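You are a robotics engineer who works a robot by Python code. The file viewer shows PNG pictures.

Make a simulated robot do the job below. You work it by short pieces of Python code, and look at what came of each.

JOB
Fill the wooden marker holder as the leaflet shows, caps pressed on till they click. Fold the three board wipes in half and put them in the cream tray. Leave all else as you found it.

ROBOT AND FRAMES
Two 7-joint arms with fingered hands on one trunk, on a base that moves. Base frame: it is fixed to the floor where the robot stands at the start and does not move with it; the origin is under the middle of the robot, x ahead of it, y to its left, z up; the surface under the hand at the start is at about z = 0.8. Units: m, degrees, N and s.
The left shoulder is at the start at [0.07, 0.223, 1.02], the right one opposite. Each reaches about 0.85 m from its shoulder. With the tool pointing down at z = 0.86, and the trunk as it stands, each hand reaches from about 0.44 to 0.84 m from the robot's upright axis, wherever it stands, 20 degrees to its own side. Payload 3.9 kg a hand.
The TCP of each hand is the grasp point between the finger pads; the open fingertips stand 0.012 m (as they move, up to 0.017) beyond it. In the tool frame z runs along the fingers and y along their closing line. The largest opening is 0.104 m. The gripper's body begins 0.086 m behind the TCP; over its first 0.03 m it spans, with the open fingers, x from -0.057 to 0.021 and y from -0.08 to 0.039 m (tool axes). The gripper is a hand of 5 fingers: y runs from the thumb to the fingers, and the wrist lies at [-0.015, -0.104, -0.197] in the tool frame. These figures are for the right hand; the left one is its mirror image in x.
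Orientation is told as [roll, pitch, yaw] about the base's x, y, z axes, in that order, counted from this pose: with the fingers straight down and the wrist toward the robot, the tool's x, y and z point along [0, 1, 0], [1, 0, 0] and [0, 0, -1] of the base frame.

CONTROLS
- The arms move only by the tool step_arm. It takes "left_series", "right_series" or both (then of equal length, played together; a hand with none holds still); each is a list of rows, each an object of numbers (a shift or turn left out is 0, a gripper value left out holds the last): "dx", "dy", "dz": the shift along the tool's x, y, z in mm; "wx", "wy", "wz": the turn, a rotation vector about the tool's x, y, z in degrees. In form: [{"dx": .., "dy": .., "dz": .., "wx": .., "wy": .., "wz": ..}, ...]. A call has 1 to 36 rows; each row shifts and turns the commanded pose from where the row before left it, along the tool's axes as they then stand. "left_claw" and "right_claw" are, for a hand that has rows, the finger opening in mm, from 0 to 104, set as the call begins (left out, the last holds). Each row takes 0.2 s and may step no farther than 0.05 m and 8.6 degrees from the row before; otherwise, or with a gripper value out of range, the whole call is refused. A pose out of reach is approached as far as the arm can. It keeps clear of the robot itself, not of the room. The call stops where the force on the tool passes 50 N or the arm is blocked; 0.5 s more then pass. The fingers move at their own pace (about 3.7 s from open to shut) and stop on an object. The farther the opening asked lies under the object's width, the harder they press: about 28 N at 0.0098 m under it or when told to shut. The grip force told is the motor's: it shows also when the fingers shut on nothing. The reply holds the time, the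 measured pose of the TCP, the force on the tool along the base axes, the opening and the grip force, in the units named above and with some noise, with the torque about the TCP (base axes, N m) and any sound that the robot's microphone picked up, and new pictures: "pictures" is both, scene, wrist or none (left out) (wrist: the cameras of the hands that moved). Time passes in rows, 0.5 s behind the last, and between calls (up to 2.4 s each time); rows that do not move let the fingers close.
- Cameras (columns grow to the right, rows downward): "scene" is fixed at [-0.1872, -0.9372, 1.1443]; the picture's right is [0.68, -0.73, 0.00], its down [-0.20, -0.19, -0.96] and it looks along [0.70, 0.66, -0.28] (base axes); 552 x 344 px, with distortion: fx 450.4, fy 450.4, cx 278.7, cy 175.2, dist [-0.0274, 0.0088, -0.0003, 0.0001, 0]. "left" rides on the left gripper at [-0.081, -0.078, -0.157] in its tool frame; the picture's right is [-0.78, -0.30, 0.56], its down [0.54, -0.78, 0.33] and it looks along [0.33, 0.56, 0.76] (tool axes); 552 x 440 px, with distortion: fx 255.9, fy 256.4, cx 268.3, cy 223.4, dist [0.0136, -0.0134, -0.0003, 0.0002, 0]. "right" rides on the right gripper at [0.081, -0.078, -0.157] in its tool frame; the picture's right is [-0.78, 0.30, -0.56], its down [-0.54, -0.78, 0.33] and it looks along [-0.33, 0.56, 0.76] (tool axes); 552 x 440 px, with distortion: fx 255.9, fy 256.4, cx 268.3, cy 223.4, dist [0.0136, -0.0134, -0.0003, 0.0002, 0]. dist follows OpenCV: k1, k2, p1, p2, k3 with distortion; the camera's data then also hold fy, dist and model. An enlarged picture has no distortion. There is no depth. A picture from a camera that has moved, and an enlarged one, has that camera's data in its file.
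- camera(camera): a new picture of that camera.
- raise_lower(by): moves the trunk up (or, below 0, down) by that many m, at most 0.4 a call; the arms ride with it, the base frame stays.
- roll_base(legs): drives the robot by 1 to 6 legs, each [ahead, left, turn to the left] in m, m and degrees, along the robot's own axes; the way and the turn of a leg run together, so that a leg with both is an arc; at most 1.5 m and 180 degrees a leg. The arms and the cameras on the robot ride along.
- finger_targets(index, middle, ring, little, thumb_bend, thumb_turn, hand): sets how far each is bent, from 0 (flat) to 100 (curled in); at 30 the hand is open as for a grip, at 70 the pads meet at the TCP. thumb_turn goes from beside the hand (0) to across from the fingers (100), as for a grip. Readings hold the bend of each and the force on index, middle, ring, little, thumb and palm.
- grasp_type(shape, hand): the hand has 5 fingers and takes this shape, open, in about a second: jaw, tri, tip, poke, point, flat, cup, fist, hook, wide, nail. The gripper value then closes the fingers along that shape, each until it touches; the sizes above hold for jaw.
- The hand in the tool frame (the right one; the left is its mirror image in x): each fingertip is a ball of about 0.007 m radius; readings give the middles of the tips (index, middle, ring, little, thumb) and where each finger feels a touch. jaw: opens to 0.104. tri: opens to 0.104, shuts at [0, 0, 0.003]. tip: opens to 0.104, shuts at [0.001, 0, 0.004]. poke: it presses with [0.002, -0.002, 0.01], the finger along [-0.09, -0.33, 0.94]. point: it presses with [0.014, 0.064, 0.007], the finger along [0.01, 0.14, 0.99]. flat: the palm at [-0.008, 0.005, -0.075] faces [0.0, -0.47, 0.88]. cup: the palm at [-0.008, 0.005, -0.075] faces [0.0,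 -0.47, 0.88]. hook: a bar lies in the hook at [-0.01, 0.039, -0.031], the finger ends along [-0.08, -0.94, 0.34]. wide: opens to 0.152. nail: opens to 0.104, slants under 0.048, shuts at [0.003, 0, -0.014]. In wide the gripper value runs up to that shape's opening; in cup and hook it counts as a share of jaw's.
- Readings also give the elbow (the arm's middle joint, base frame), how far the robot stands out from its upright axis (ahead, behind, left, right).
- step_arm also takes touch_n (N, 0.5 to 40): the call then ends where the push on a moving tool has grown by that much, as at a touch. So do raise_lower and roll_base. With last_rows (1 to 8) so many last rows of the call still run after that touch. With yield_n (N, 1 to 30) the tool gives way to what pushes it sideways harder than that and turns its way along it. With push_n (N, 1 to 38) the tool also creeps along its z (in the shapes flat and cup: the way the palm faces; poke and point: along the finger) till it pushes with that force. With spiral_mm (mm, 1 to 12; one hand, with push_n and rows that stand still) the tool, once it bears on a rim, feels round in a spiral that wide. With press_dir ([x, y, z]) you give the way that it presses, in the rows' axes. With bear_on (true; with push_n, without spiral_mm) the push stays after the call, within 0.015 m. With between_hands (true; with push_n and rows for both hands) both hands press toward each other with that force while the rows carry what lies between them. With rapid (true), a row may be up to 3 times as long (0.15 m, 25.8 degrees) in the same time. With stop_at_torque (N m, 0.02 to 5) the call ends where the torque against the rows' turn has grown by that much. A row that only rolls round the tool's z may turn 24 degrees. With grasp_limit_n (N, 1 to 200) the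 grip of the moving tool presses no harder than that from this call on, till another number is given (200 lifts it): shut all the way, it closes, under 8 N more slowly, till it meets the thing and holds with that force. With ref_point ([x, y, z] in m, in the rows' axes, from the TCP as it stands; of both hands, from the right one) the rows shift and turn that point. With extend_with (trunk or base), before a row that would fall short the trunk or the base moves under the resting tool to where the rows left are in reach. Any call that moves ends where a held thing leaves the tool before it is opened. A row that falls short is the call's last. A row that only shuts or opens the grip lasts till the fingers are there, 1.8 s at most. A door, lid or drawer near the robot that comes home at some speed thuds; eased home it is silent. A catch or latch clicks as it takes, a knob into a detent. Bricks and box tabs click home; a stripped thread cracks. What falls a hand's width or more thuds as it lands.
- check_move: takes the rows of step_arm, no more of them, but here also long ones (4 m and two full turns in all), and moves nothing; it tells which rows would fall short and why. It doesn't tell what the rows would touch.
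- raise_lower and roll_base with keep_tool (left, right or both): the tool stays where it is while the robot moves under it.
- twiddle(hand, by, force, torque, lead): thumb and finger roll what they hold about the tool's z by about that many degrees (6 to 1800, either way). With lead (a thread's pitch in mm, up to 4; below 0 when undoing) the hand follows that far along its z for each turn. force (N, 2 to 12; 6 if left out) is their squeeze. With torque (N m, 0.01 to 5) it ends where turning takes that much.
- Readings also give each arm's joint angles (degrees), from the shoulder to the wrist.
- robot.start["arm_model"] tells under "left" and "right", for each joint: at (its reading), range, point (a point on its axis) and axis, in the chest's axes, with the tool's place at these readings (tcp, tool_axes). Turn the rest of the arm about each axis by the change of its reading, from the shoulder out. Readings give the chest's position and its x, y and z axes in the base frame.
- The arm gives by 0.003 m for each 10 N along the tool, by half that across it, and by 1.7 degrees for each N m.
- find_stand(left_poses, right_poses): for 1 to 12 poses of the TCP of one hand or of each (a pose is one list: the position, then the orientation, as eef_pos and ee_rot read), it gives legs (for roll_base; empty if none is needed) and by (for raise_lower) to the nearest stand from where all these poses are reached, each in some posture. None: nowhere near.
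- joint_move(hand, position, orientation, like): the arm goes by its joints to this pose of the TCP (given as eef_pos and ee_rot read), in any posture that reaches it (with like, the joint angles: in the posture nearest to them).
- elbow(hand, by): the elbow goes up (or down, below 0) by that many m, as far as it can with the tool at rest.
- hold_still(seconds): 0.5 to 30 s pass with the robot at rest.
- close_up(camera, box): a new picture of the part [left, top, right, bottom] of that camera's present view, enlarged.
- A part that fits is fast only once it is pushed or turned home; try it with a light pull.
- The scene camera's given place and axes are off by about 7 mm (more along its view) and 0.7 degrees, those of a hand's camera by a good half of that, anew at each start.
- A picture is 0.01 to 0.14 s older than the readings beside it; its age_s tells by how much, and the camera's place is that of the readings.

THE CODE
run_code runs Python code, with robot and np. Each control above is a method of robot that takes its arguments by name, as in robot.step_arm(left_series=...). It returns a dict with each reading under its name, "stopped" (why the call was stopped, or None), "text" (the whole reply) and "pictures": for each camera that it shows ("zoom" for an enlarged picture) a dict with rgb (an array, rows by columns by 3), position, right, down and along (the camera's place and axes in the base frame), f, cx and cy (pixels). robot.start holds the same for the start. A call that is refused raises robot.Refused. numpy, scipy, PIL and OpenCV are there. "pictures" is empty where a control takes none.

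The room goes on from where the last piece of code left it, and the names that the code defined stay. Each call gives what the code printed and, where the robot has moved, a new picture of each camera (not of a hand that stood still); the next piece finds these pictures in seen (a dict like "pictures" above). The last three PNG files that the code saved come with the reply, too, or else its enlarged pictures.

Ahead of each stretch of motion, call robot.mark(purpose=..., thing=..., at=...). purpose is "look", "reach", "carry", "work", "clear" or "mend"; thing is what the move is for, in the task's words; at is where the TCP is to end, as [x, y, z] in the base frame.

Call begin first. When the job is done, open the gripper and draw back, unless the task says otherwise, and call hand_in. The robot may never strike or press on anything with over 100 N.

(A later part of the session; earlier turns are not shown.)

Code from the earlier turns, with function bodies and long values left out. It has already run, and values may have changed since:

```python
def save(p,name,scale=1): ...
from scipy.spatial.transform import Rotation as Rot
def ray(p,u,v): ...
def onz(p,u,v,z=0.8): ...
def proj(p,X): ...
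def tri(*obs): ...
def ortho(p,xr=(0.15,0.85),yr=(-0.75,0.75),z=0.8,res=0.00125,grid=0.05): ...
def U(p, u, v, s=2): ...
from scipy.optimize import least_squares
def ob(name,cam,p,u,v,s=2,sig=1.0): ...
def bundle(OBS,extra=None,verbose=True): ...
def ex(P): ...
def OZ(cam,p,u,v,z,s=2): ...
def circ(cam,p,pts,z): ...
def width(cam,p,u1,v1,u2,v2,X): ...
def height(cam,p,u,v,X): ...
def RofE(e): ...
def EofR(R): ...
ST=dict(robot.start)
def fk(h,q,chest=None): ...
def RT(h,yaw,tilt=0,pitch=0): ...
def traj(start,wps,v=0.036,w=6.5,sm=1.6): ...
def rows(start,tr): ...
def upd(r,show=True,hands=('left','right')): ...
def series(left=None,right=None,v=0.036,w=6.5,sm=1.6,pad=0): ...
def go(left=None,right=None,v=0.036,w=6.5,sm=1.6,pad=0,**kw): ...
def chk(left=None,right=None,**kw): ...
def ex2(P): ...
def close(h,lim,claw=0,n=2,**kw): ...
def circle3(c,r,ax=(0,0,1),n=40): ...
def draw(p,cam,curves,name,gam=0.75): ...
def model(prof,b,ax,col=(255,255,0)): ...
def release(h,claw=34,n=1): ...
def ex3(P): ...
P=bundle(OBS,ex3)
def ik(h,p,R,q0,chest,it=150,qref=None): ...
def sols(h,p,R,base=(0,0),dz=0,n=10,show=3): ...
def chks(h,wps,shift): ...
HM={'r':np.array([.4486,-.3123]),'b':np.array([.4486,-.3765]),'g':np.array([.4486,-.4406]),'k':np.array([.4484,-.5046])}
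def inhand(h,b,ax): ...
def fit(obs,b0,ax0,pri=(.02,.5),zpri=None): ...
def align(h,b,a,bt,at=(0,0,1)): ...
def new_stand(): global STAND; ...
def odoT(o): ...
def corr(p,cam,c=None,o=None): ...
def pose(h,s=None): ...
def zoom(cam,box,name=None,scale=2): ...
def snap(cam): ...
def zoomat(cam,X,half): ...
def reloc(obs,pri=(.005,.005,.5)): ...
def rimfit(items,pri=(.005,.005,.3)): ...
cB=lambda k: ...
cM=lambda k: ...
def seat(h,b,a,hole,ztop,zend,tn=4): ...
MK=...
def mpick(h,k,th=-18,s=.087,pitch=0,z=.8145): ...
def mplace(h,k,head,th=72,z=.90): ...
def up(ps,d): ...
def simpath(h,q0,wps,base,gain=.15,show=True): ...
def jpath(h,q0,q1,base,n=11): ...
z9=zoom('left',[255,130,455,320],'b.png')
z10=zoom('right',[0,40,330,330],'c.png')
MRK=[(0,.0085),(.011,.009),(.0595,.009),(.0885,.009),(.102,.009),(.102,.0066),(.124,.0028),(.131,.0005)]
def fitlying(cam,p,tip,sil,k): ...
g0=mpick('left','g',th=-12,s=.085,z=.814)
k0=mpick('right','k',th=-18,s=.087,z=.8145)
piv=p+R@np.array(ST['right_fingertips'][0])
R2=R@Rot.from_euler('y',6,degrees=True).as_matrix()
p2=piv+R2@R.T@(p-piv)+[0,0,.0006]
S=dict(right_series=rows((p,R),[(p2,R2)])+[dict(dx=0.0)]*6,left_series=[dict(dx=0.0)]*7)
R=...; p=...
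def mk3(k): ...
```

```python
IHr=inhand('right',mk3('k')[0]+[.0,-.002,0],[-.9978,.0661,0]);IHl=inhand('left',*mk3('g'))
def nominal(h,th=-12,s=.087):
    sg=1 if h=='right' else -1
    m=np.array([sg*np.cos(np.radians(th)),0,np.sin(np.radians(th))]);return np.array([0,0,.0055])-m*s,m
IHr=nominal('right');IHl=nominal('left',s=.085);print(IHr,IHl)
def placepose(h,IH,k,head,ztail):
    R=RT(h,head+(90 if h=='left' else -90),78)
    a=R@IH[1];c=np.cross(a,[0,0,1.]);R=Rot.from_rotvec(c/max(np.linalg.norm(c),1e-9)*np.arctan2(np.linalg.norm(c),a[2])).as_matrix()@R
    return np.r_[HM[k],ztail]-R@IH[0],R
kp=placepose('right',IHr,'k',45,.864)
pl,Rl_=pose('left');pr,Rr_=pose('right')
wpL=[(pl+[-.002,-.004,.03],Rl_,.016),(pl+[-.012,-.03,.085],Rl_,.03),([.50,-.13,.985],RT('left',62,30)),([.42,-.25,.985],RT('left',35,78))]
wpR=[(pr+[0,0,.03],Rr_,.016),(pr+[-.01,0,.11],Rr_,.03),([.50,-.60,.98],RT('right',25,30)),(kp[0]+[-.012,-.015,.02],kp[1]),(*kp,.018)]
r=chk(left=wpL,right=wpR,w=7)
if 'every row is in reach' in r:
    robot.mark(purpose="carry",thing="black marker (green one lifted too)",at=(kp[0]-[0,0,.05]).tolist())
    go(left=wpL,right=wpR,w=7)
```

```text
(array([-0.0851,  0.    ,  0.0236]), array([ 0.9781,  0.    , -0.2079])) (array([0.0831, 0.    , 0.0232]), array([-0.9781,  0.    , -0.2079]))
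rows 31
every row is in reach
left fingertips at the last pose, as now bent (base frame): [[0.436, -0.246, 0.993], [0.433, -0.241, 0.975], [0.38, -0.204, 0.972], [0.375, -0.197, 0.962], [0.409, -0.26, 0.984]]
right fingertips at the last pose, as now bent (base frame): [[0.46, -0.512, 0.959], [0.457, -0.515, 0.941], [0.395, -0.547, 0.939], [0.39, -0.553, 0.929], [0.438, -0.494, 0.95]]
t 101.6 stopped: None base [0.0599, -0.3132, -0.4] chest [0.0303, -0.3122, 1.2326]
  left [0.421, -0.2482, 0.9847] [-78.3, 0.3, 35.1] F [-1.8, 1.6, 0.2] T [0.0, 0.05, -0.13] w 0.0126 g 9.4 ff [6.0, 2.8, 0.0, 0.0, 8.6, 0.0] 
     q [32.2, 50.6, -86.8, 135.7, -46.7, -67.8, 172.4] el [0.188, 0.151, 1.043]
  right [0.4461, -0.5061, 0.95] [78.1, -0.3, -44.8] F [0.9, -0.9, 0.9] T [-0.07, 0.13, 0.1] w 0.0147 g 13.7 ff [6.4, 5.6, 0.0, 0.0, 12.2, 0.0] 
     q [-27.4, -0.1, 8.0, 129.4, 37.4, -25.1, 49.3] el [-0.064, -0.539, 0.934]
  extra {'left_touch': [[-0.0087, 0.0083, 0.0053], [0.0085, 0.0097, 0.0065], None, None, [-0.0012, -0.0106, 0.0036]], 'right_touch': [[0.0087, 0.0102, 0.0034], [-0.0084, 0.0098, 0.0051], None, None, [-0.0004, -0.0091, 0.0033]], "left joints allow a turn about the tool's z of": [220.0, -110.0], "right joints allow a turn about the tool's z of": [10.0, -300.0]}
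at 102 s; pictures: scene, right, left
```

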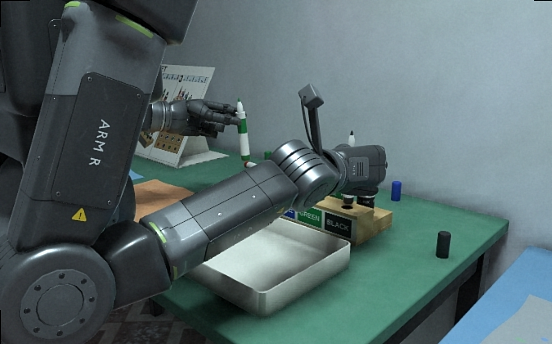

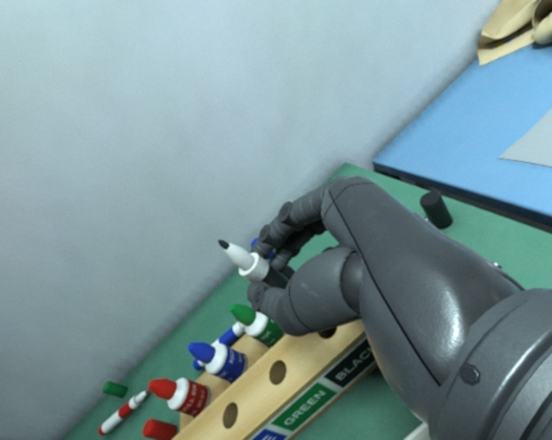

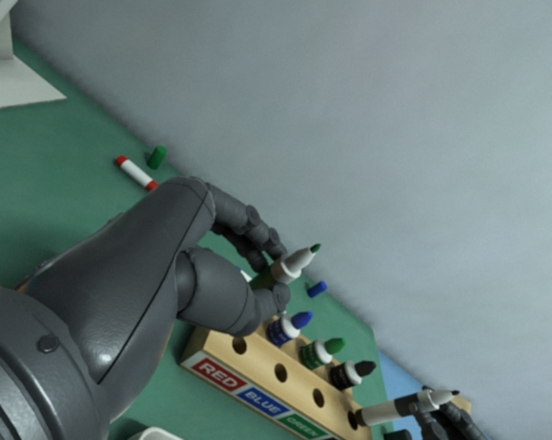

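```python
p,R=pose('right');bb=p+R@IHr[0];aa=R@IHr[1]
cur=model(MRK,bb,aa)+[(circle3(cM(k),.0105),(0,255,255)) for k in 'gk']
za=zoom('left',[305,350,470,440]);draw(za,'left',cur,'a.png')
zb=zoom('scene',[300,125,400,215]);draw(zb,'scene',cur,'b.png')
zc=zoom('right',[200,225,360,390]);draw(zc,'right',cur,'c.png')
```

```text
at 102 s; pictures: a.png, b.png, c.png
```

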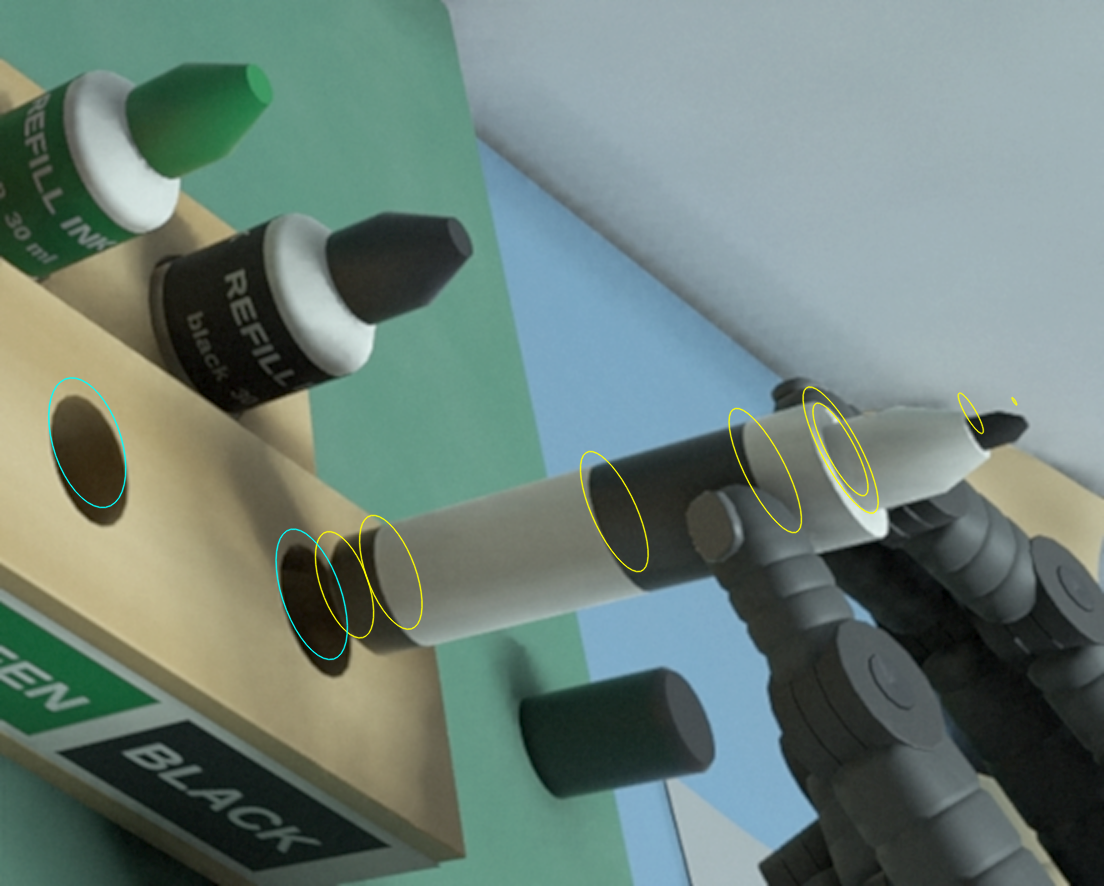

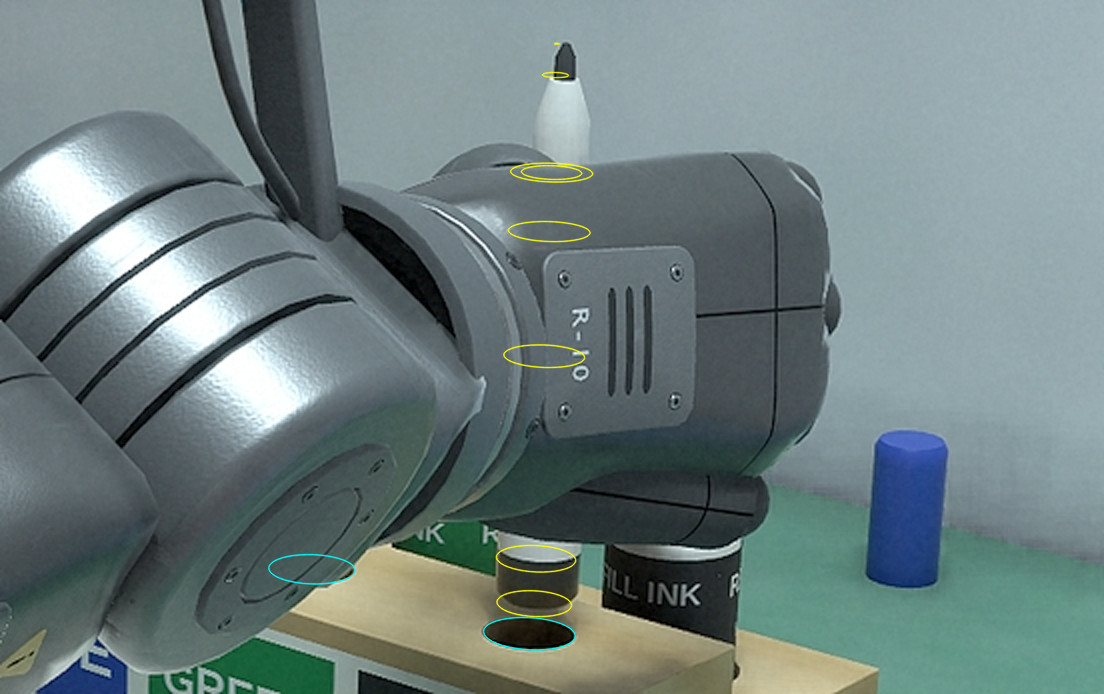

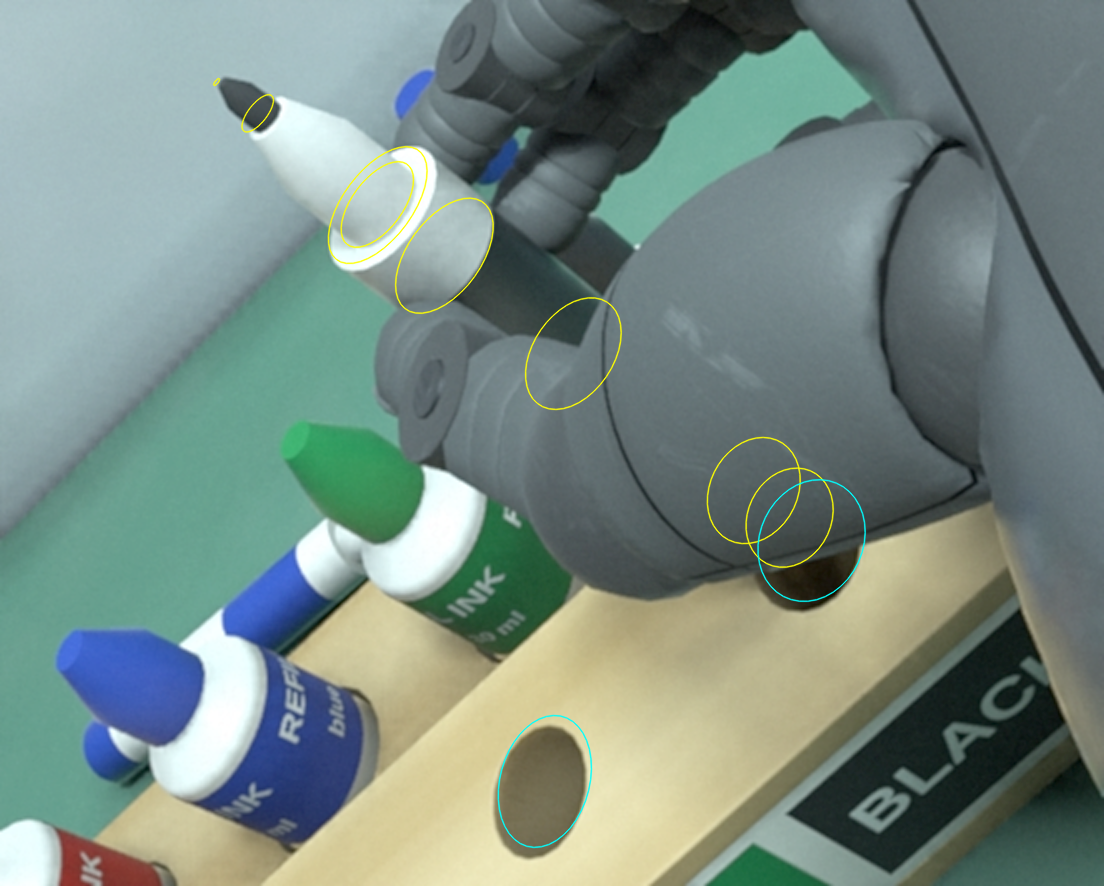

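```python
def anchor(cam,p,rims=(),pts=()):
    q0=corr(p,cam)
    def mk(x):
        q=dict(q0);q['position']=q0['position']+x;return q
    def res(x):
        q=mk(x);r=[]
        for c,rad,uv in rims:
            C=circle3(c,rad,n=360)
            for u,v in uv:
                O,D=ray(*U(q,u,v));X=O+D*(c[2]-O[2])/D[2];sg=np.sign(np.linalg.norm(X-c)-rad)
                r.append(sg*np.linalg.norm(np.cross(C-O,D),axis=1).min()/.0002)
        for X,u,v in pts:
            O,D=ray(*U(q,u,v));r+=list(np.cross(X-O,D)/.0003)
        return np.r_[r,x/[.004,.004,.001]]
    s=least_squares(res,np.zeros(3),x_scale=[.001]*3,loss='soft_l1');print(cam,'anchor shift mm',np.round(s.x*1000,1),'res',np.round(s.fun[:-3]*.2,1));return mk(s.x)
MRK=[(0,.008),(.0105,.009),(.0575,.009),(.0865,.009),(.101,.009),(.101,.0066),(.123,.003),(.130,.0008)]
qa=anchor('left',za,[(cM('g'),.0105,[(52,430),(72,395),(127,480),(107,525)]),(cM('k'),.0105,[(281,575),(297,545),(337,676)])])
qc=anchor('right',zc,[(cM('g'),.0105,[(495,800),(550,726),(586,775),(530,858)]),(cM('k'),.0105,[(757,580),(803,611),(857,555)])])
b,a=fit([('pt',None,qa,.130,[(1025,423)]),('pt','scene',zb,.130,[(566,43)]),('pt',None,qc,.130,[(221,83)]),
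 ('sil',None,qa,.009,[(378,528),(420,646),(590,470),(645,591),(740,424)]),('sil','scene',zb,.009,[(498,545),(580,552),(497,585),(578,590)]),
 ('cir',None,qa,.0105,.009,[(375,555),(393,615)]),('cir',None,qa,.0575,.009,[(588,495),(612,560)]),('cir',None,qc,.101,.009,[(329,245),(352,270),(436,180),(414,146)]),
 ('sil',None,qc,.009,[(560,263),(600,290),(372,287)])],bb,aa)
print('offset',b[:2]-HM['k'])
```

```text
left anchor shift mm [2.5 1.2 0.1] res [-0.  -0.1 -0.4 -0.  -0.2  0.  -0.1]
right anchor shift mm [ 0.6 -1.7  0.5] res [-0.3 -0.2 -0.1  0.1 -0.1 -0.1 -0.3]
fit base [ 0.4493 -0.506   0.863 ] axis [-0.004 -0.008  1.   ] tilt 0.5 res(mm) [ 0.7  0.3  0.1  0.1 -0.1 -0.  -0.   0.3  0.1  0.4  0.2  0.1  0.   0.6  0.6 -0.   0.4  0.  -1.  -1.  -0.2 -0.1  0.1  0.8  1.   0.3  0.4  1.1  0.2]
offset [ 0.0009 -0.0014]
at 102 s; pictures: none, as the robot has not moved
```

```python
z=seat('right',b,a,HM['k'],.860,.806,tn=3)
```

```text
t 104.6 stopped: None base [0.0599, -0.3132, -0.4] chest [0.0299, -0.3122, 1.2325]
  right [0.4462, -0.5042, 0.8941] [77.8, -0.4, -44.8] F [1.3, -0.9, 2.5] T [-0.06, 0.07, 0.1] w 0.0147 g 13.9 ff [6.5, 5.2, 0.0, 0.1, 11.7, 0.0] 
     q [-28.5, 6.7, 2.3, 119.3, 37.7, -11.7, 51.1] el [-0.067, -0.575, 0.938]
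  extra {'left_touch': [[-0.0096, 0.0084, 0.0051], [0.0082, 0.0088, 0.0062], None, None, [-0.0015, -0.0108, 0.0039]], 'right_touch': [[0.0075, 0.0091, 0.0029], [-0.0087, 0.0089, 0.0045], None, None, [0.0003, -0.0093, 0.0042]], "right joints allow a turn about the tool's z of": [20.0, -300.0]}
bottom z 0.8070819588551433
at 105 s; pictures: scene, right
```

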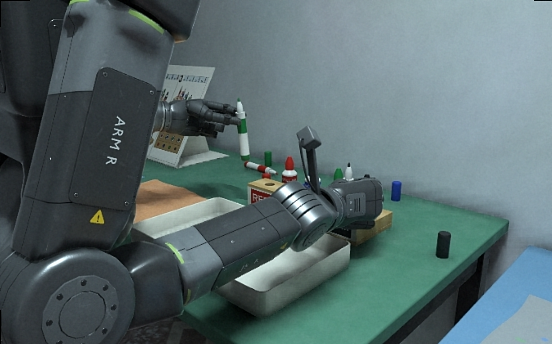

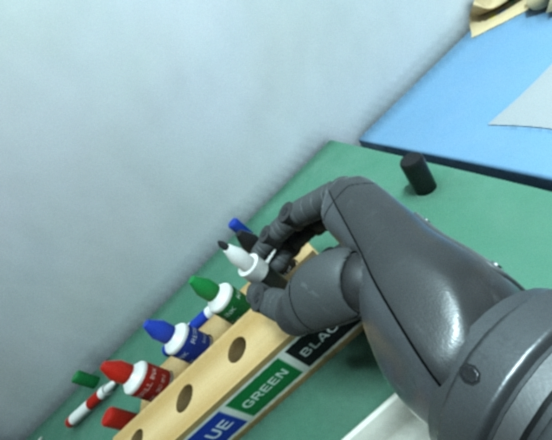

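```python
robot.mark(purpose="clear",thing="black marker",at=[.44,-.70,1.08])
release('right',36)
p,R=pose('right')
wpR=[(p-R[:,2]*.03+[0,0,.03],R,.02),([.42,-.60,1.0],RT('right',-10,50)),([.44,-.70,1.08],RT('right',50,0))]
o=simpath('right',ST['right_joint angles'],[(p,R)]+[(np.array(w[0]),w[1]) for w in wpR],(.06,-.313))
r=chk(right=wpR,w=7.5)
if 'every row is in reach' in r: go(right=wpR,w=7.5)
p,R=pose('left');bb=p+R@IHl[0];aa=R@IHl[1]
cur=model(MRK,bb,aa)
za=zoomat('left',bb+aa*.095,60);draw(za,'left',cur,'a.png')
zb=zoomat('scene',bb+aa*.065,65);draw(zb,'scene',cur,'b.png')
```

```text
t 106.4 stopped: None base [0.0599, -0.3132, -0.4] chest [0.0301, -0.3123, 1.2325]
  right [0.4461, -0.5042, 0.8935] [77.7, -0.3, -44.8] F [1.2, -0.6, 0.5] T [-0.06, 0.05, 0.09] w 0.0363 g 0.1 ff [0.1, 0.0, 0.1, 0.1, 0.0, 0.0] 
     q [-28.5, 6.7, 2.3, 119.3, 37.7, -11.7, 51.1] el [-0.068, -0.575, 0.938]
  extra {'left_mean force': [-1.69, 1.51, 0.0], 'left_touch': [[-0.0084, 0.0082, 0.0052], [0.0072, 0.0085, 0.0051], None, None, [-0.001, -0.0101, 0.004]], 'right_mean force': [1.17, -0.74, 1.19], "right joints allow a turn about the tool's z of": [20.0, -300.0]}
    [-29.   6.   2. 120.  37. -12.  51.] err 0.000 el [-0.07 -0.58  0.94]
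    [-33.   7.   7. 128.  38. -17.  53.] err 0.000 el [-0.09 -0.59  0.95]
    [-36.  62.  27. 128.  84. -38.  40.] err 0.000 el [ 0.   -0.84  1.1 ]
    [-17.  91.  25. 109. 113. -66. -34.] err 0.000 el [ 0.1  -0.87  1.24]
rows 21
every row is in reach
right fingertips at the last pose, as now bent (base frame): [[0.45, -0.672, 1.077], [0.464, -0.683, 1.078], [0.456, -0.718, 1.137], [0.464, -0.726, 1.144], [0.425, -0.717, 1.078]]
t 111.8 stopped: None base [0.0599, -0.3132, -0.4] chest [0.0311, -0.3141, 1.2325]
  right [0.4415, -0.6969, 1.0803] [0.0, 0.1, 49.8] F [0.2, -0.7, -0.1] T [0.12, 0.03, 0.03] w 0.0363 g 0.0 ff [0.1, 0.0, 0.0, 0.1, 0.1, 0.0] 
     q [-20.8, 91.2, 28.8, 108.0, 113.2, -65.4, -34.2] el [0.096, -0.863, 1.242]
  extra {'left_touch': [[-0.0087, 0.0067, 0.0049], [0.0085, 0.0081, 0.0059], None, None, [-0.0005, -0.011, 0.0042]], "right joints allow a turn about the tool's z of": [200.0, -150.0]}
at 112 s; pictures: scene, right, a.png, b.png
```

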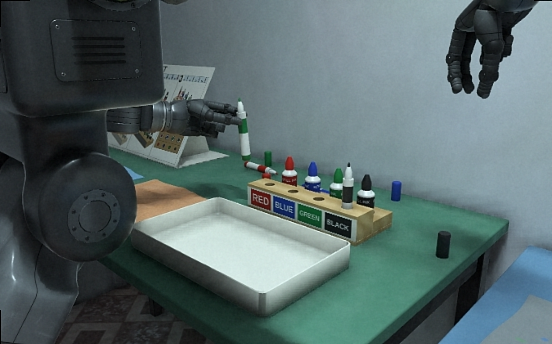

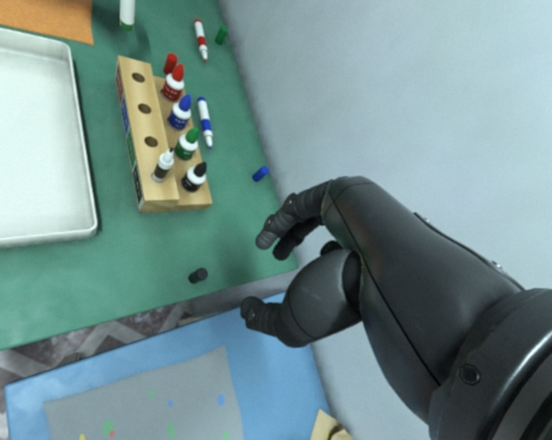

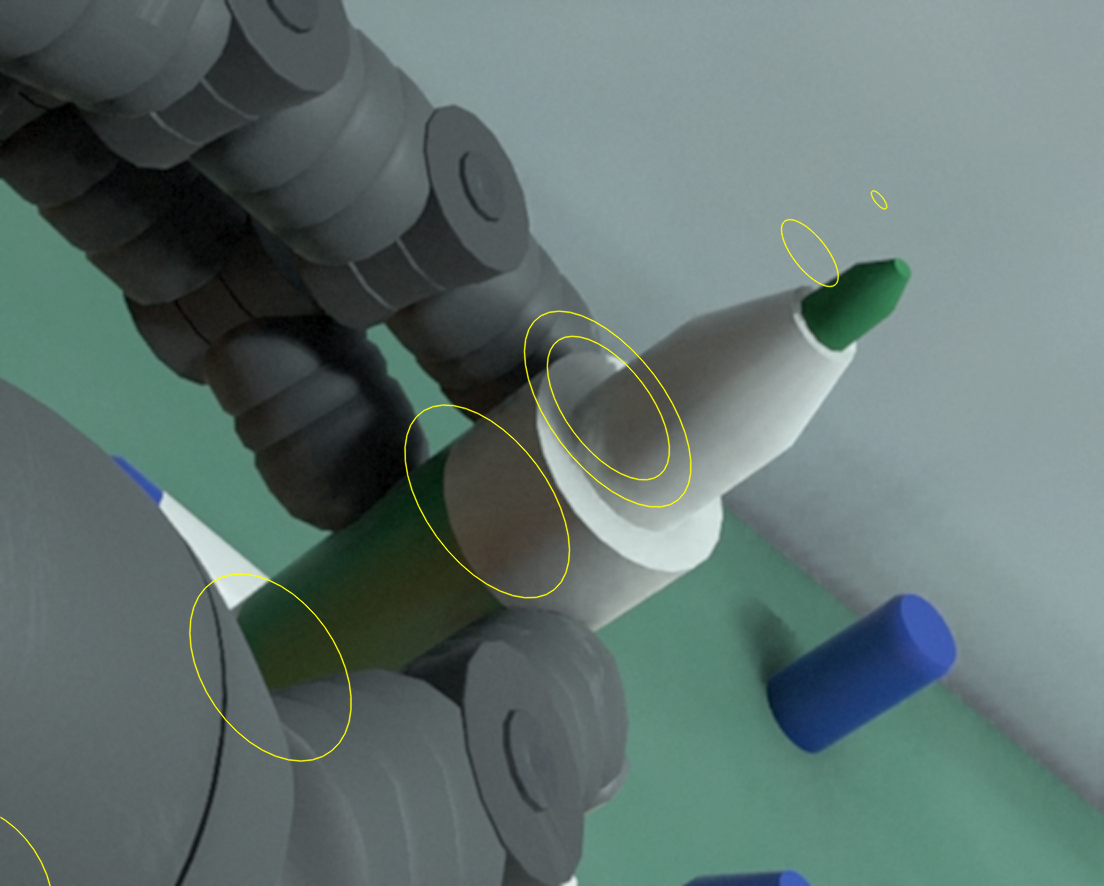

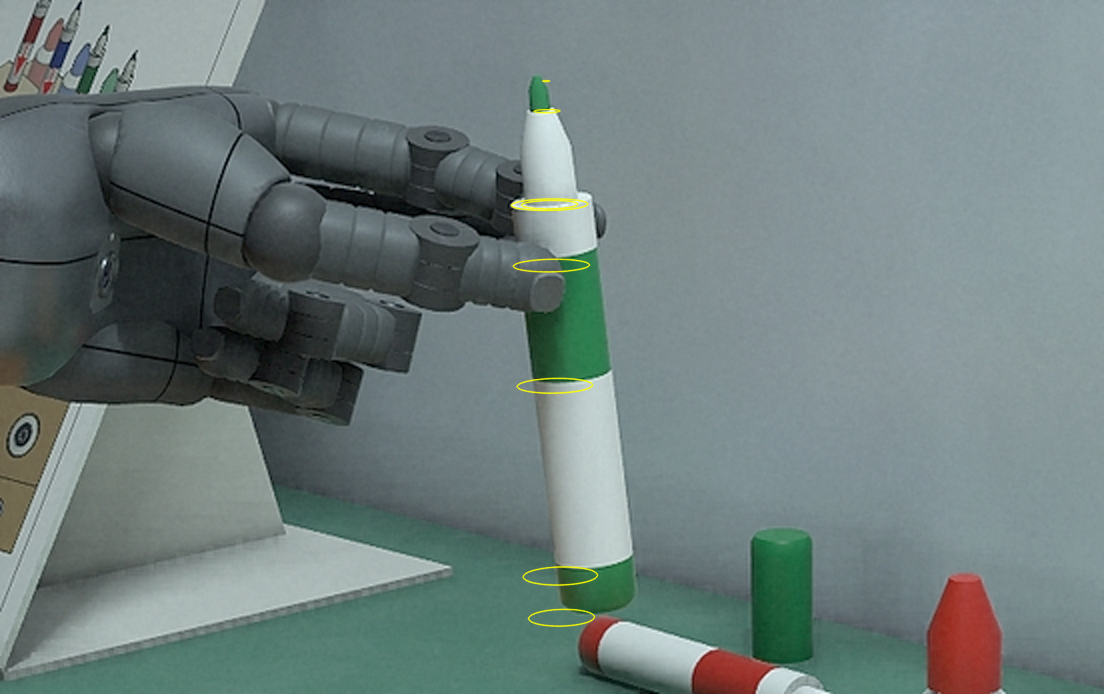

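```python
b,a=fit([('pt','left',za,.130,[(903,266)]),('pt','scene',zb,.130,[(537,76)]),
 ('sil','scene',zb,.0091,[(596,250),(533,380),(611,372),(556,565),(633,558)]),
 ('cir','left',za,.101,.0091,[(540,400),(585,351),(722,520),(670,571),(570,495)]),('sil','left',za,.0091,[(440,453),(240,612),(600,628)]),('cir','left',za,.0865,.0091,[(445,490),(470,565)])],bb,aa)
IHl=inhand('left',b,a);print(IHl)
gp=placepose('left',IHl,'g',-55,.864);print(gp[0],EofR(gp[1]),gp[1][:,2])
p,R=pose('left')
wpL=[(gp[0]+[-.018,.035,.028],gp[1]),(*gp,.018)]
o=simpath('left',ST['left_joint angles'],[(p,R),gp,up(gp,[0,0,-.055])],(.06,-.313))
r=chk(left=wpL+[up(gp,[0,0,-.055])])
if 'every row is in reach' in r:
    robot.mark(purpose="carry",thing="green marker",at=(gp[0]-[0,0,.055]).tolist())
    go(left=wpL,v=.03)
def views(h,IH,k,others):
    global za,zb,zc,bb,aa
    p,R=pose(h);bb=p+R@IH[0];aa=R@IH[1]
    cur=model(MRK,bb,aa)+[(circle3(cM(x),.0105),(0,255,255)) for x in k+others]
    o='right' if h=='left' else 'left'
    za=zoomat(o,bb+aa*.04,48);draw(za,o,cur,'a.png')
    zb=zoomat('scene',bb+aa*.055,70);draw(zb,'scene',cur,'b.png')
views('left',IHl,'g','b')
```

```text
fit base [ 0.4303 -0.264   0.8991] axis [-0.0939  0.0358  0.9949] tilt 5.8 res(mm) [ 0.1  0.2 -0.   1.3 -1.2 -0.2  0.1  0.3  0.2  0.3  0.2  0.8  0.1 -0.2  0.9  0.8  0.4  0.   0.4 -0.7 -0.9]
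(array([0.0805, 0.0021, 0.0323]), array([-0.9566, -0.0616, -0.2848]))
[ 0.4466 -0.4322  0.9504] [-73.4208   3.5329  35.1413] [ 0.5373 -0.7939 -0.2848]
    [ 27.  51. -81. 136. -47. -65. 170.] err 0.000 el [0.17 0.15 1.03]
    [ 26.  14. -78. 114. -40. -73. 152.] err 0.000 el [ 0.22 -0.04  0.94]
    [ 22.  14. -79. 106. -46. -66. 159.] err 0.000 el [ 0.19 -0.04  0.93]
rows 10
every row is in reach
left fingertips at the last pose, as now bent (base frame): [[0.462, -0.427, 0.903], [0.458, -0.421, 0.887], [0.403, -0.374, 0.891], [0.397, -0.368, 0.881], [0.436, -0.44, 0.896]]
t 114.8 stopped: None base [0.0599, -0.3132, -0.4] chest [0.0313, -0.3154, 1.2324]
  left [0.4472, -0.4282, 0.951] [-73.7, 3.2, 35.2] F [-1.5, 1.4, 0.3] T [-0.01, 0.04, -0.13] w 0.0132 g 9.8 ff [6.0, 2.7, 0.0, 0.1, 8.4, 0.0] 
     q [26.2, 13.6, -78.4, 113.4, -40.4, -72.4, 152.7] el [0.214, -0.031, 0.943]
  extra {'left_touch': [[-0.008, 0.0062, 0.0055], [0.0081, 0.008, 0.0062], None, None, [0.0002, -0.0111, 0.0055]], "left joints allow a turn about the tool's z of": [300.0, -90.0]}
at 115 s; pictures: scene, left, a.png, b.png
```

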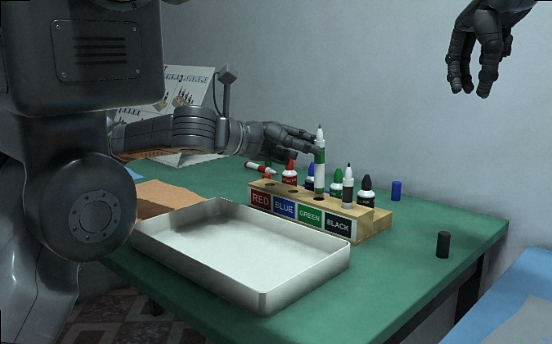

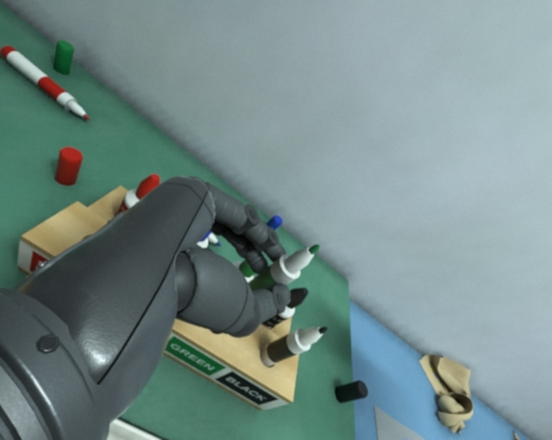

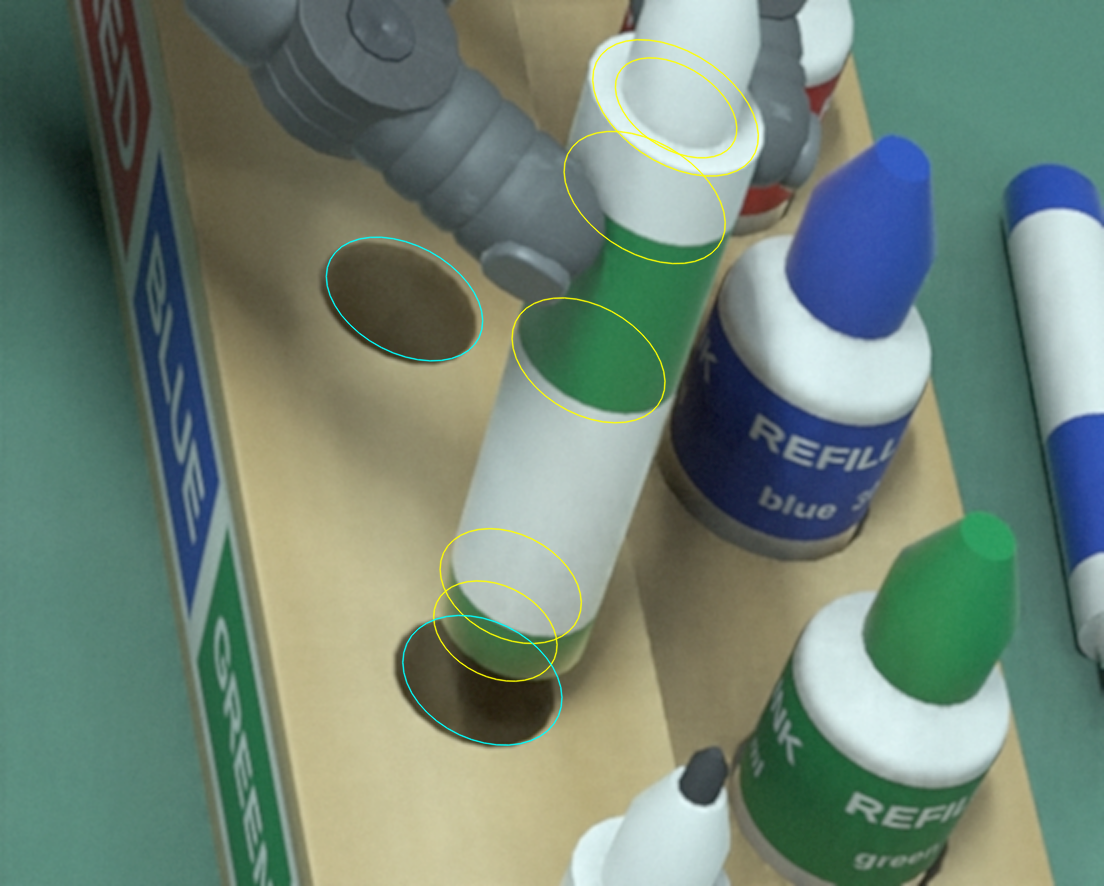

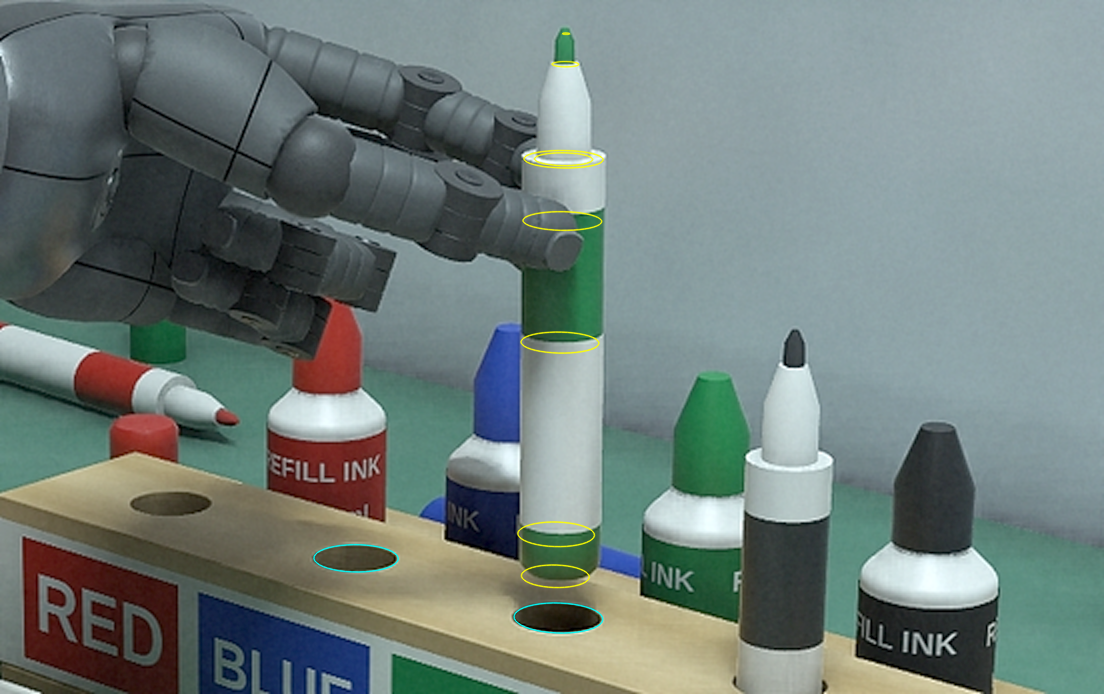

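```python
RM=.0094
MRK=[(0,.008),(.0105,RM),(.0578,RM),(.0875,RM),(.101,RM),(.101,.0066),(.123,.003),(.130,.0008)]
qa=anchor('right',za,[(cM('b'),.0105,[(320,288),(375,238),(480,322),(430,364)]),(cM('g'),.0105,[(394,668),(415,627),(500,746),(556,700)])])
qb=anchor('scene',zb,[(cM('b'),.0105,[(314,558),(398,558),(356,543),(356,572)]),(cM('g'),.0105,[(513,618),(603,619),(558,603),(558,633)])])
b,a=fit([('pt',None,qb,.130,[(565,28)]),
 ('sil',None,qb,RM,[(523,165),(606,165),(521,338),(604,338),(519,527),(601,528)]),
 ('cir',None,qb,.0578,RM,[(562,341)]),('cir',None,qb,.0105,RM,[(560,533)]),
 ('sil',None,qa,RM,[(516,345),(673,395),(450,565),(593,620)]),('cir',None,qa,.101,RM,[(589,75),(630,33),(765,130),(715,174)]),('cir',None,qa,.0105,RM,[(470,605),(540,636)])],bb,aa)
print('offset',b[:2]-HM['g'])
z=seat('left',b,a,HM['g'],.860,.806,tn=3)
```

```text
right anchor shift mm [0.8 0.3 0.1] res [ 0.1  0.   0.5  0.3  0.3  0.1 -0.1  0.1]
scene anchor shift mm [ 0.4  0.4 -0.1] res [-0.1  0.   0.4  0.1  0.3  0.1 -0.1  0. ]
fit base [ 0.4515 -0.4384  0.8662] axis [-0.0313 -0.009   0.9995] tilt 1.9 res(mm) [-0.1  0.3  0.3  0.1 -0.   0.2  0.2  0.3  0.2 -0.9 -1.2 -0.5 -0.  -0.  -0.1  0.1 -0.4  0.1  0.2  0.4 -0.1]
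offset [0.0029 0.0022]
t 118.4 stopped: stopped in row 13 (left hand): the force on the tool changed by as much as was asked; the commanded pose now lies on the row's line, as far along as the tool got base [0.0599, -0.3132, -0.4] chest [0.0312, -0.3154, 1.2322]
  left [0.4473, -0.4299, 0.8926] [-72.9, 4.8, 35.3] F [-1.7, 1.5, 1.7] T [-0.03, -0.04, -0.09] w 0.0138 g 11.5 ff [7.4, 3.5, 0.0, 0.0, 10.5, 0.0] 
     q [18.0, 12.5, -73.9, 104.9, -46.6, -62.4, 155.8] el [0.173, -0.037, 0.925]
  extra {'left_touch': [[-0.0079, 0.0083, 0.0052], [0.0083, 0.0079, 0.0041], None, None, [-0.0011, -0.0097, 0.0045]], "left joints allow a turn about the tool's z of": [340.0, -100.0], 'stopped in row 13 (left hand)': "the force on the tool changed by as much as was asked; the commanded pose now lies on the row's line, as far along as the tool got"}
bottom z 0.8077925238933503
at 118 s; pictures: scene, left
```

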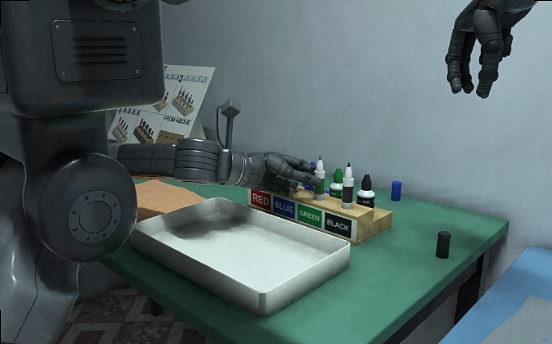

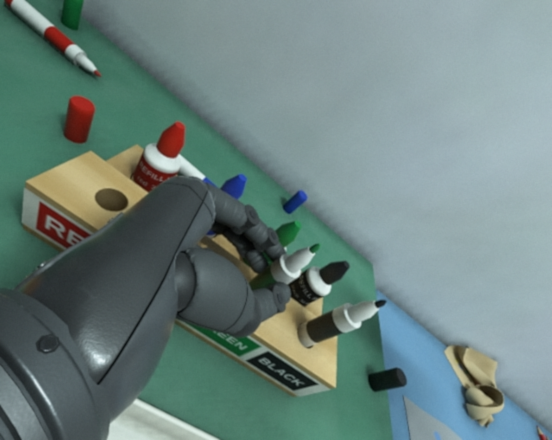

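```python
robot.mark(purpose="clear",thing="green marker",at=[.43,-.40,.96])
release('left',30)
p,R=pose('left')
b0=mpick('left','b',th=-10,pitch=-4,z=.8165);print(b0[0],b0[1][:,2])
wpL=[(p-R[:,2]*.025+[0,0,.035],R,.02),([.46,-.37,.995],RT('left',25,50)),(b0[0]+[0,0,.15],b0[1]),(b0[0]+[.004,0,.055],b0[1],.03)]
r=chk(left=wpL,w=7.5)
if 'every row is in reach' in r:
    robot.mark(purpose="reach",thing="blue marker",at=b0[0].tolist())
    go(left=wpL,w=7.5)
    t,d=mk3('b');za=zoomat('left',t+d*.08,110);draw(za,'left',model(MRK,t,d)+[(np.array([P['hBL'],P['hBR']]),(0,255,255))],'a.png')
    zb=zoomat('right',[.55,-.372,.87],60);save(zb,'b.png',2)
```

```text
t 120.0 stopped: None base [0.0599, -0.3132, -0.4] chest [0.0307, -0.3155, 1.2323]
  left [0.4463, -0.43, 0.893] [-72.7, 4.9, 35.4] F [-2.6, 0.6, 3.7] T [0.12, 0.12, -0.06] w 0.0303 g 0.1 ff [0.0, 0.1, 0.1, 3.5, 0.0, 0.1] 
     q [17.9, 12.4, -73.9, 105.1, -46.4, -62.7, 155.5] el [0.173, -0.037, 0.925]
  extra {'left_mean force': [-1.94, 1.3, 1.69], 'left_touch': [None, None, None, [0.0526, 0.017, -0.0433], None], 'right_mean force': [0.37, -0.07, 0.3], "left joints allow a turn about the tool's z of": [340.0, -100.0]}
[ 0.5819 -0.373   0.8166] [-0.0565  0.178  -0.9824]
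rows 20
every row is in reach
left fingertips at the last pose, as now bent (base frame): [[0.609, -0.379, 0.863], [0.61, -0.363, 0.866], [0.586, -0.354, 0.93], [0.585, -0.344, 0.937], [0.565, -0.367, 0.869]]
t 124.5 stopped: None base [0.0599, -0.3132, -0.4] chest [0.0326, -0.3157, 1.232]
  left [0.5889, -0.3695, 0.8699] [9.8, 4.1, -3.9] F [0.0, -0.4, -0.1] T [0.06, -0.01, 0.02] w 0.0306 g 0.0 ff [0.0, 0.1, 0.0, 0.0, 0.1, 0.0] 
     q [63.5, 0.2, -79.9, 70.2, 27.8, -82.6, 62.4] el [0.365, -0.107, 1.087]
  extra {"left joints allow a turn about the tool's z of": [100.0, -50.0]}
at 125 s; pictures: scene, left, a.png, b.png
```

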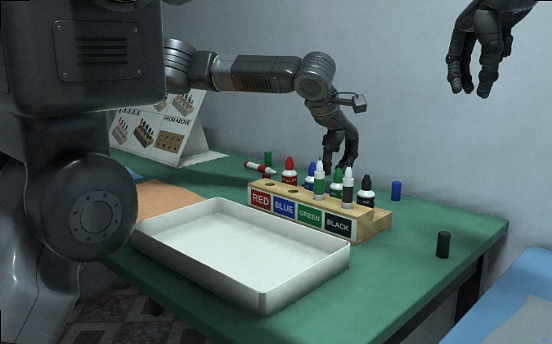

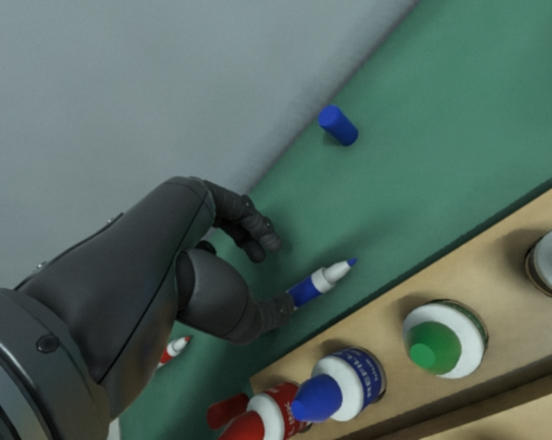

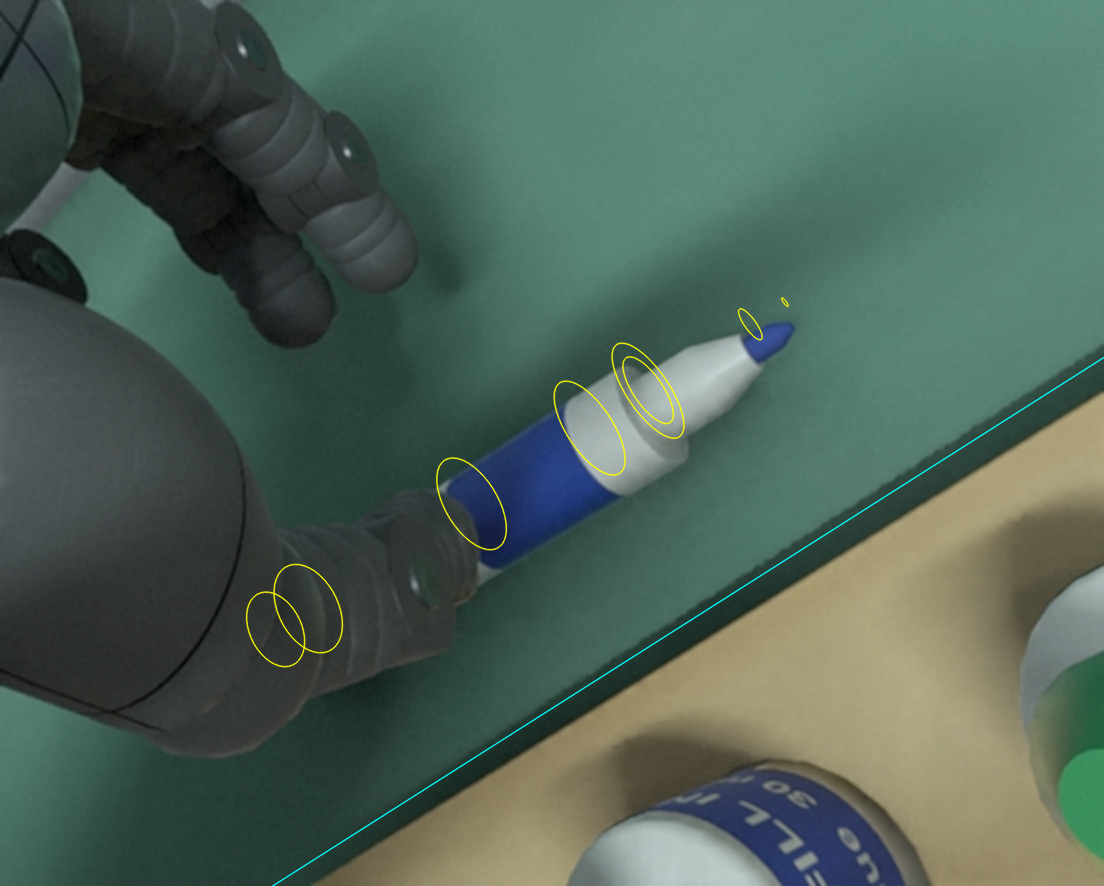

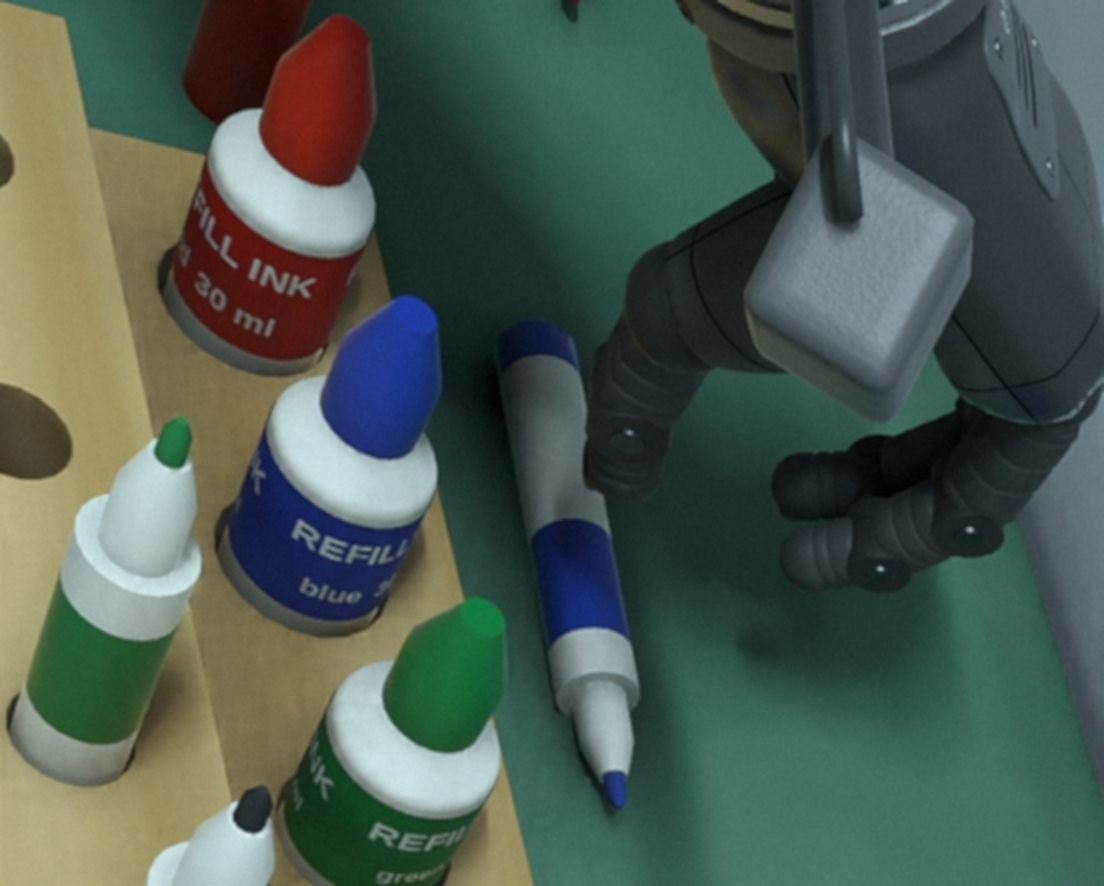

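```python
MKb=MK['b']
fitlying('left',za,(793,327),[((565,402),(622,496)),((445,485),(497,570))],'b')
t,e=MK['b'];d0=(MKb[1]-MKb[0]);d0/=np.linalg.norm(d0);mid=t+(e-t)*.087/.13;MK['b']=(mid-d0*.087,mid+d0*.043)
print('edge',OZ('left',za,700,628,.8292),MK['b'])
b0=mpick('left','b',th=-10,pitch=-4,z=.8168);b0=up(b0,[.0015,0,0]);print(b0[0])
go(left=[(b0[0]+[.001,0,.025],b0[1],.012),(*b0,.008)],touch_n=3,sm=1.2)
def tipsw(h):
    p,R=pose(h);print(h,p,[(p+R@np.array(t)).round(4) for t in np.array(ST[h+'_fingertips'])[[0,1,4]]])
tipsw('left')
```

```text
b tip [ 0.5746 -0.4139] dir [-0.0773 -0.997 ] was [ 0.5787 -0.4147] [-0.0695 -0.9976] along [np.float64(0.08720410543593358), np.float64(0.05641336938497393)]
edge [ 0.5405 -0.3822  0.8292] (array([ 0.584 , -0.2843]), array([ 0.5749, -0.414 ]))
[ 0.5796 -0.3718  0.8169]
t 127.7 stopped: None base [0.0599, -0.3132, -0.4] chest [0.0326, -0.3158, 1.2319]
  left [0.5801, -0.3687, 0.8173] [9.8, 4.0, -3.9] F [0.1, -0.4, -0.4] T [0.06, -0.02, 0.02] w 0.0306 g 0.1 ff [0.1, 0.0, 0.1, 0.1, 0.1, 0.0] 
     q [58.7, -0.5, -81.9, 66.4, 23.7, -77.5, 64.1] el [0.351, -0.111, 1.062]
  extra {"left joints allow a turn about the tool's z of": [90.0, -40.0]}
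left [ 0.5789 -0.3718  0.8173] [array([ 0.6   , -0.3817,  0.8106]), array([ 0.601 , -0.3656,  0.8134]), array([ 0.5556, -0.3695,  0.8163])]
at 128 s; pictures: scene, left
```

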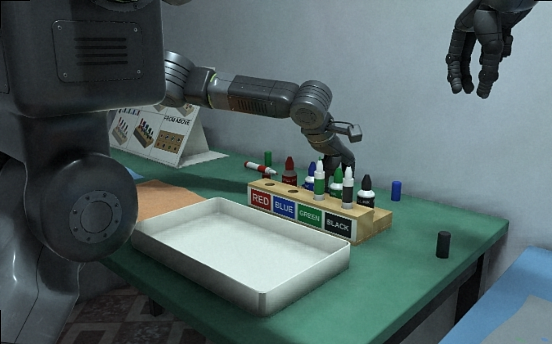

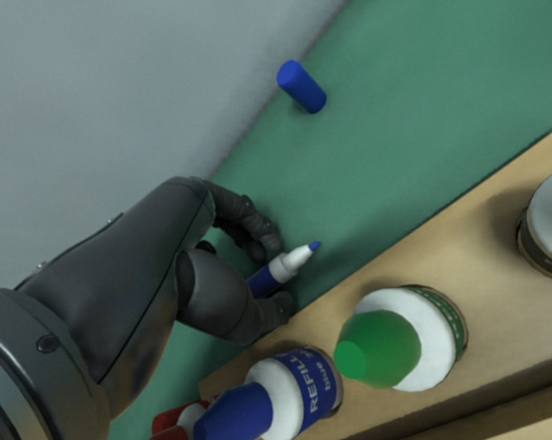

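```python
p,R=pose('left');R2=Rot.from_euler('y',-1.5,degrees=True).as_matrix()@R
print(R2[:,2])
S=dict(left_series=rows((p,R),[(p+[-.0005,0,-.0017],R2)])+[dict(dx=0.0)]*5)
r=upd(robot.step_arm(**S,left_claw=0,grasp_limit_n=14),hands=['left']);tipsw('left')
```

```text
[-0.0308  0.1746 -0.9842]
t 129.4 stopped: None base [0.0599, -0.3132, -0.4] chest [0.0322, -0.3157, 1.232]
  left [0.5791, -0.3688, 0.8164] [9.9, 2.6, -3.9] F [-0.1, 0.2, 2.2] T [0.03, -0.02, -0.01] w 0.0135 g 13.6 ff [5.5, 6.7, 0.0, 0.1, 12.8, 0.1] 
     q [58.3, -0.2, -82.5, 67.5, 22.1, -77.5, 65.5] el [0.349, -0.11, 1.06]
  extra {'left_mean force': [0.06, -0.16, 0.7], 'left_touch': [[-0.009, 0.0089, 0.0044], [0.009, 0.0079, 0.0055], None, None, [-0.0001, -0.0087, 0.0034]], 'right_mean force': [0.62, 0.05, 0.16], "left joints allow a turn about the tool's z of": [100.0, -40.0]}
left [ 0.5779 -0.3719  0.8164] [array([ 0.5912, -0.3808,  0.8104]), array([ 0.591 , -0.3637,  0.8136]), array([ 0.5639, -0.3701,  0.8144])]
at 129 s; pictures: scene, left
```

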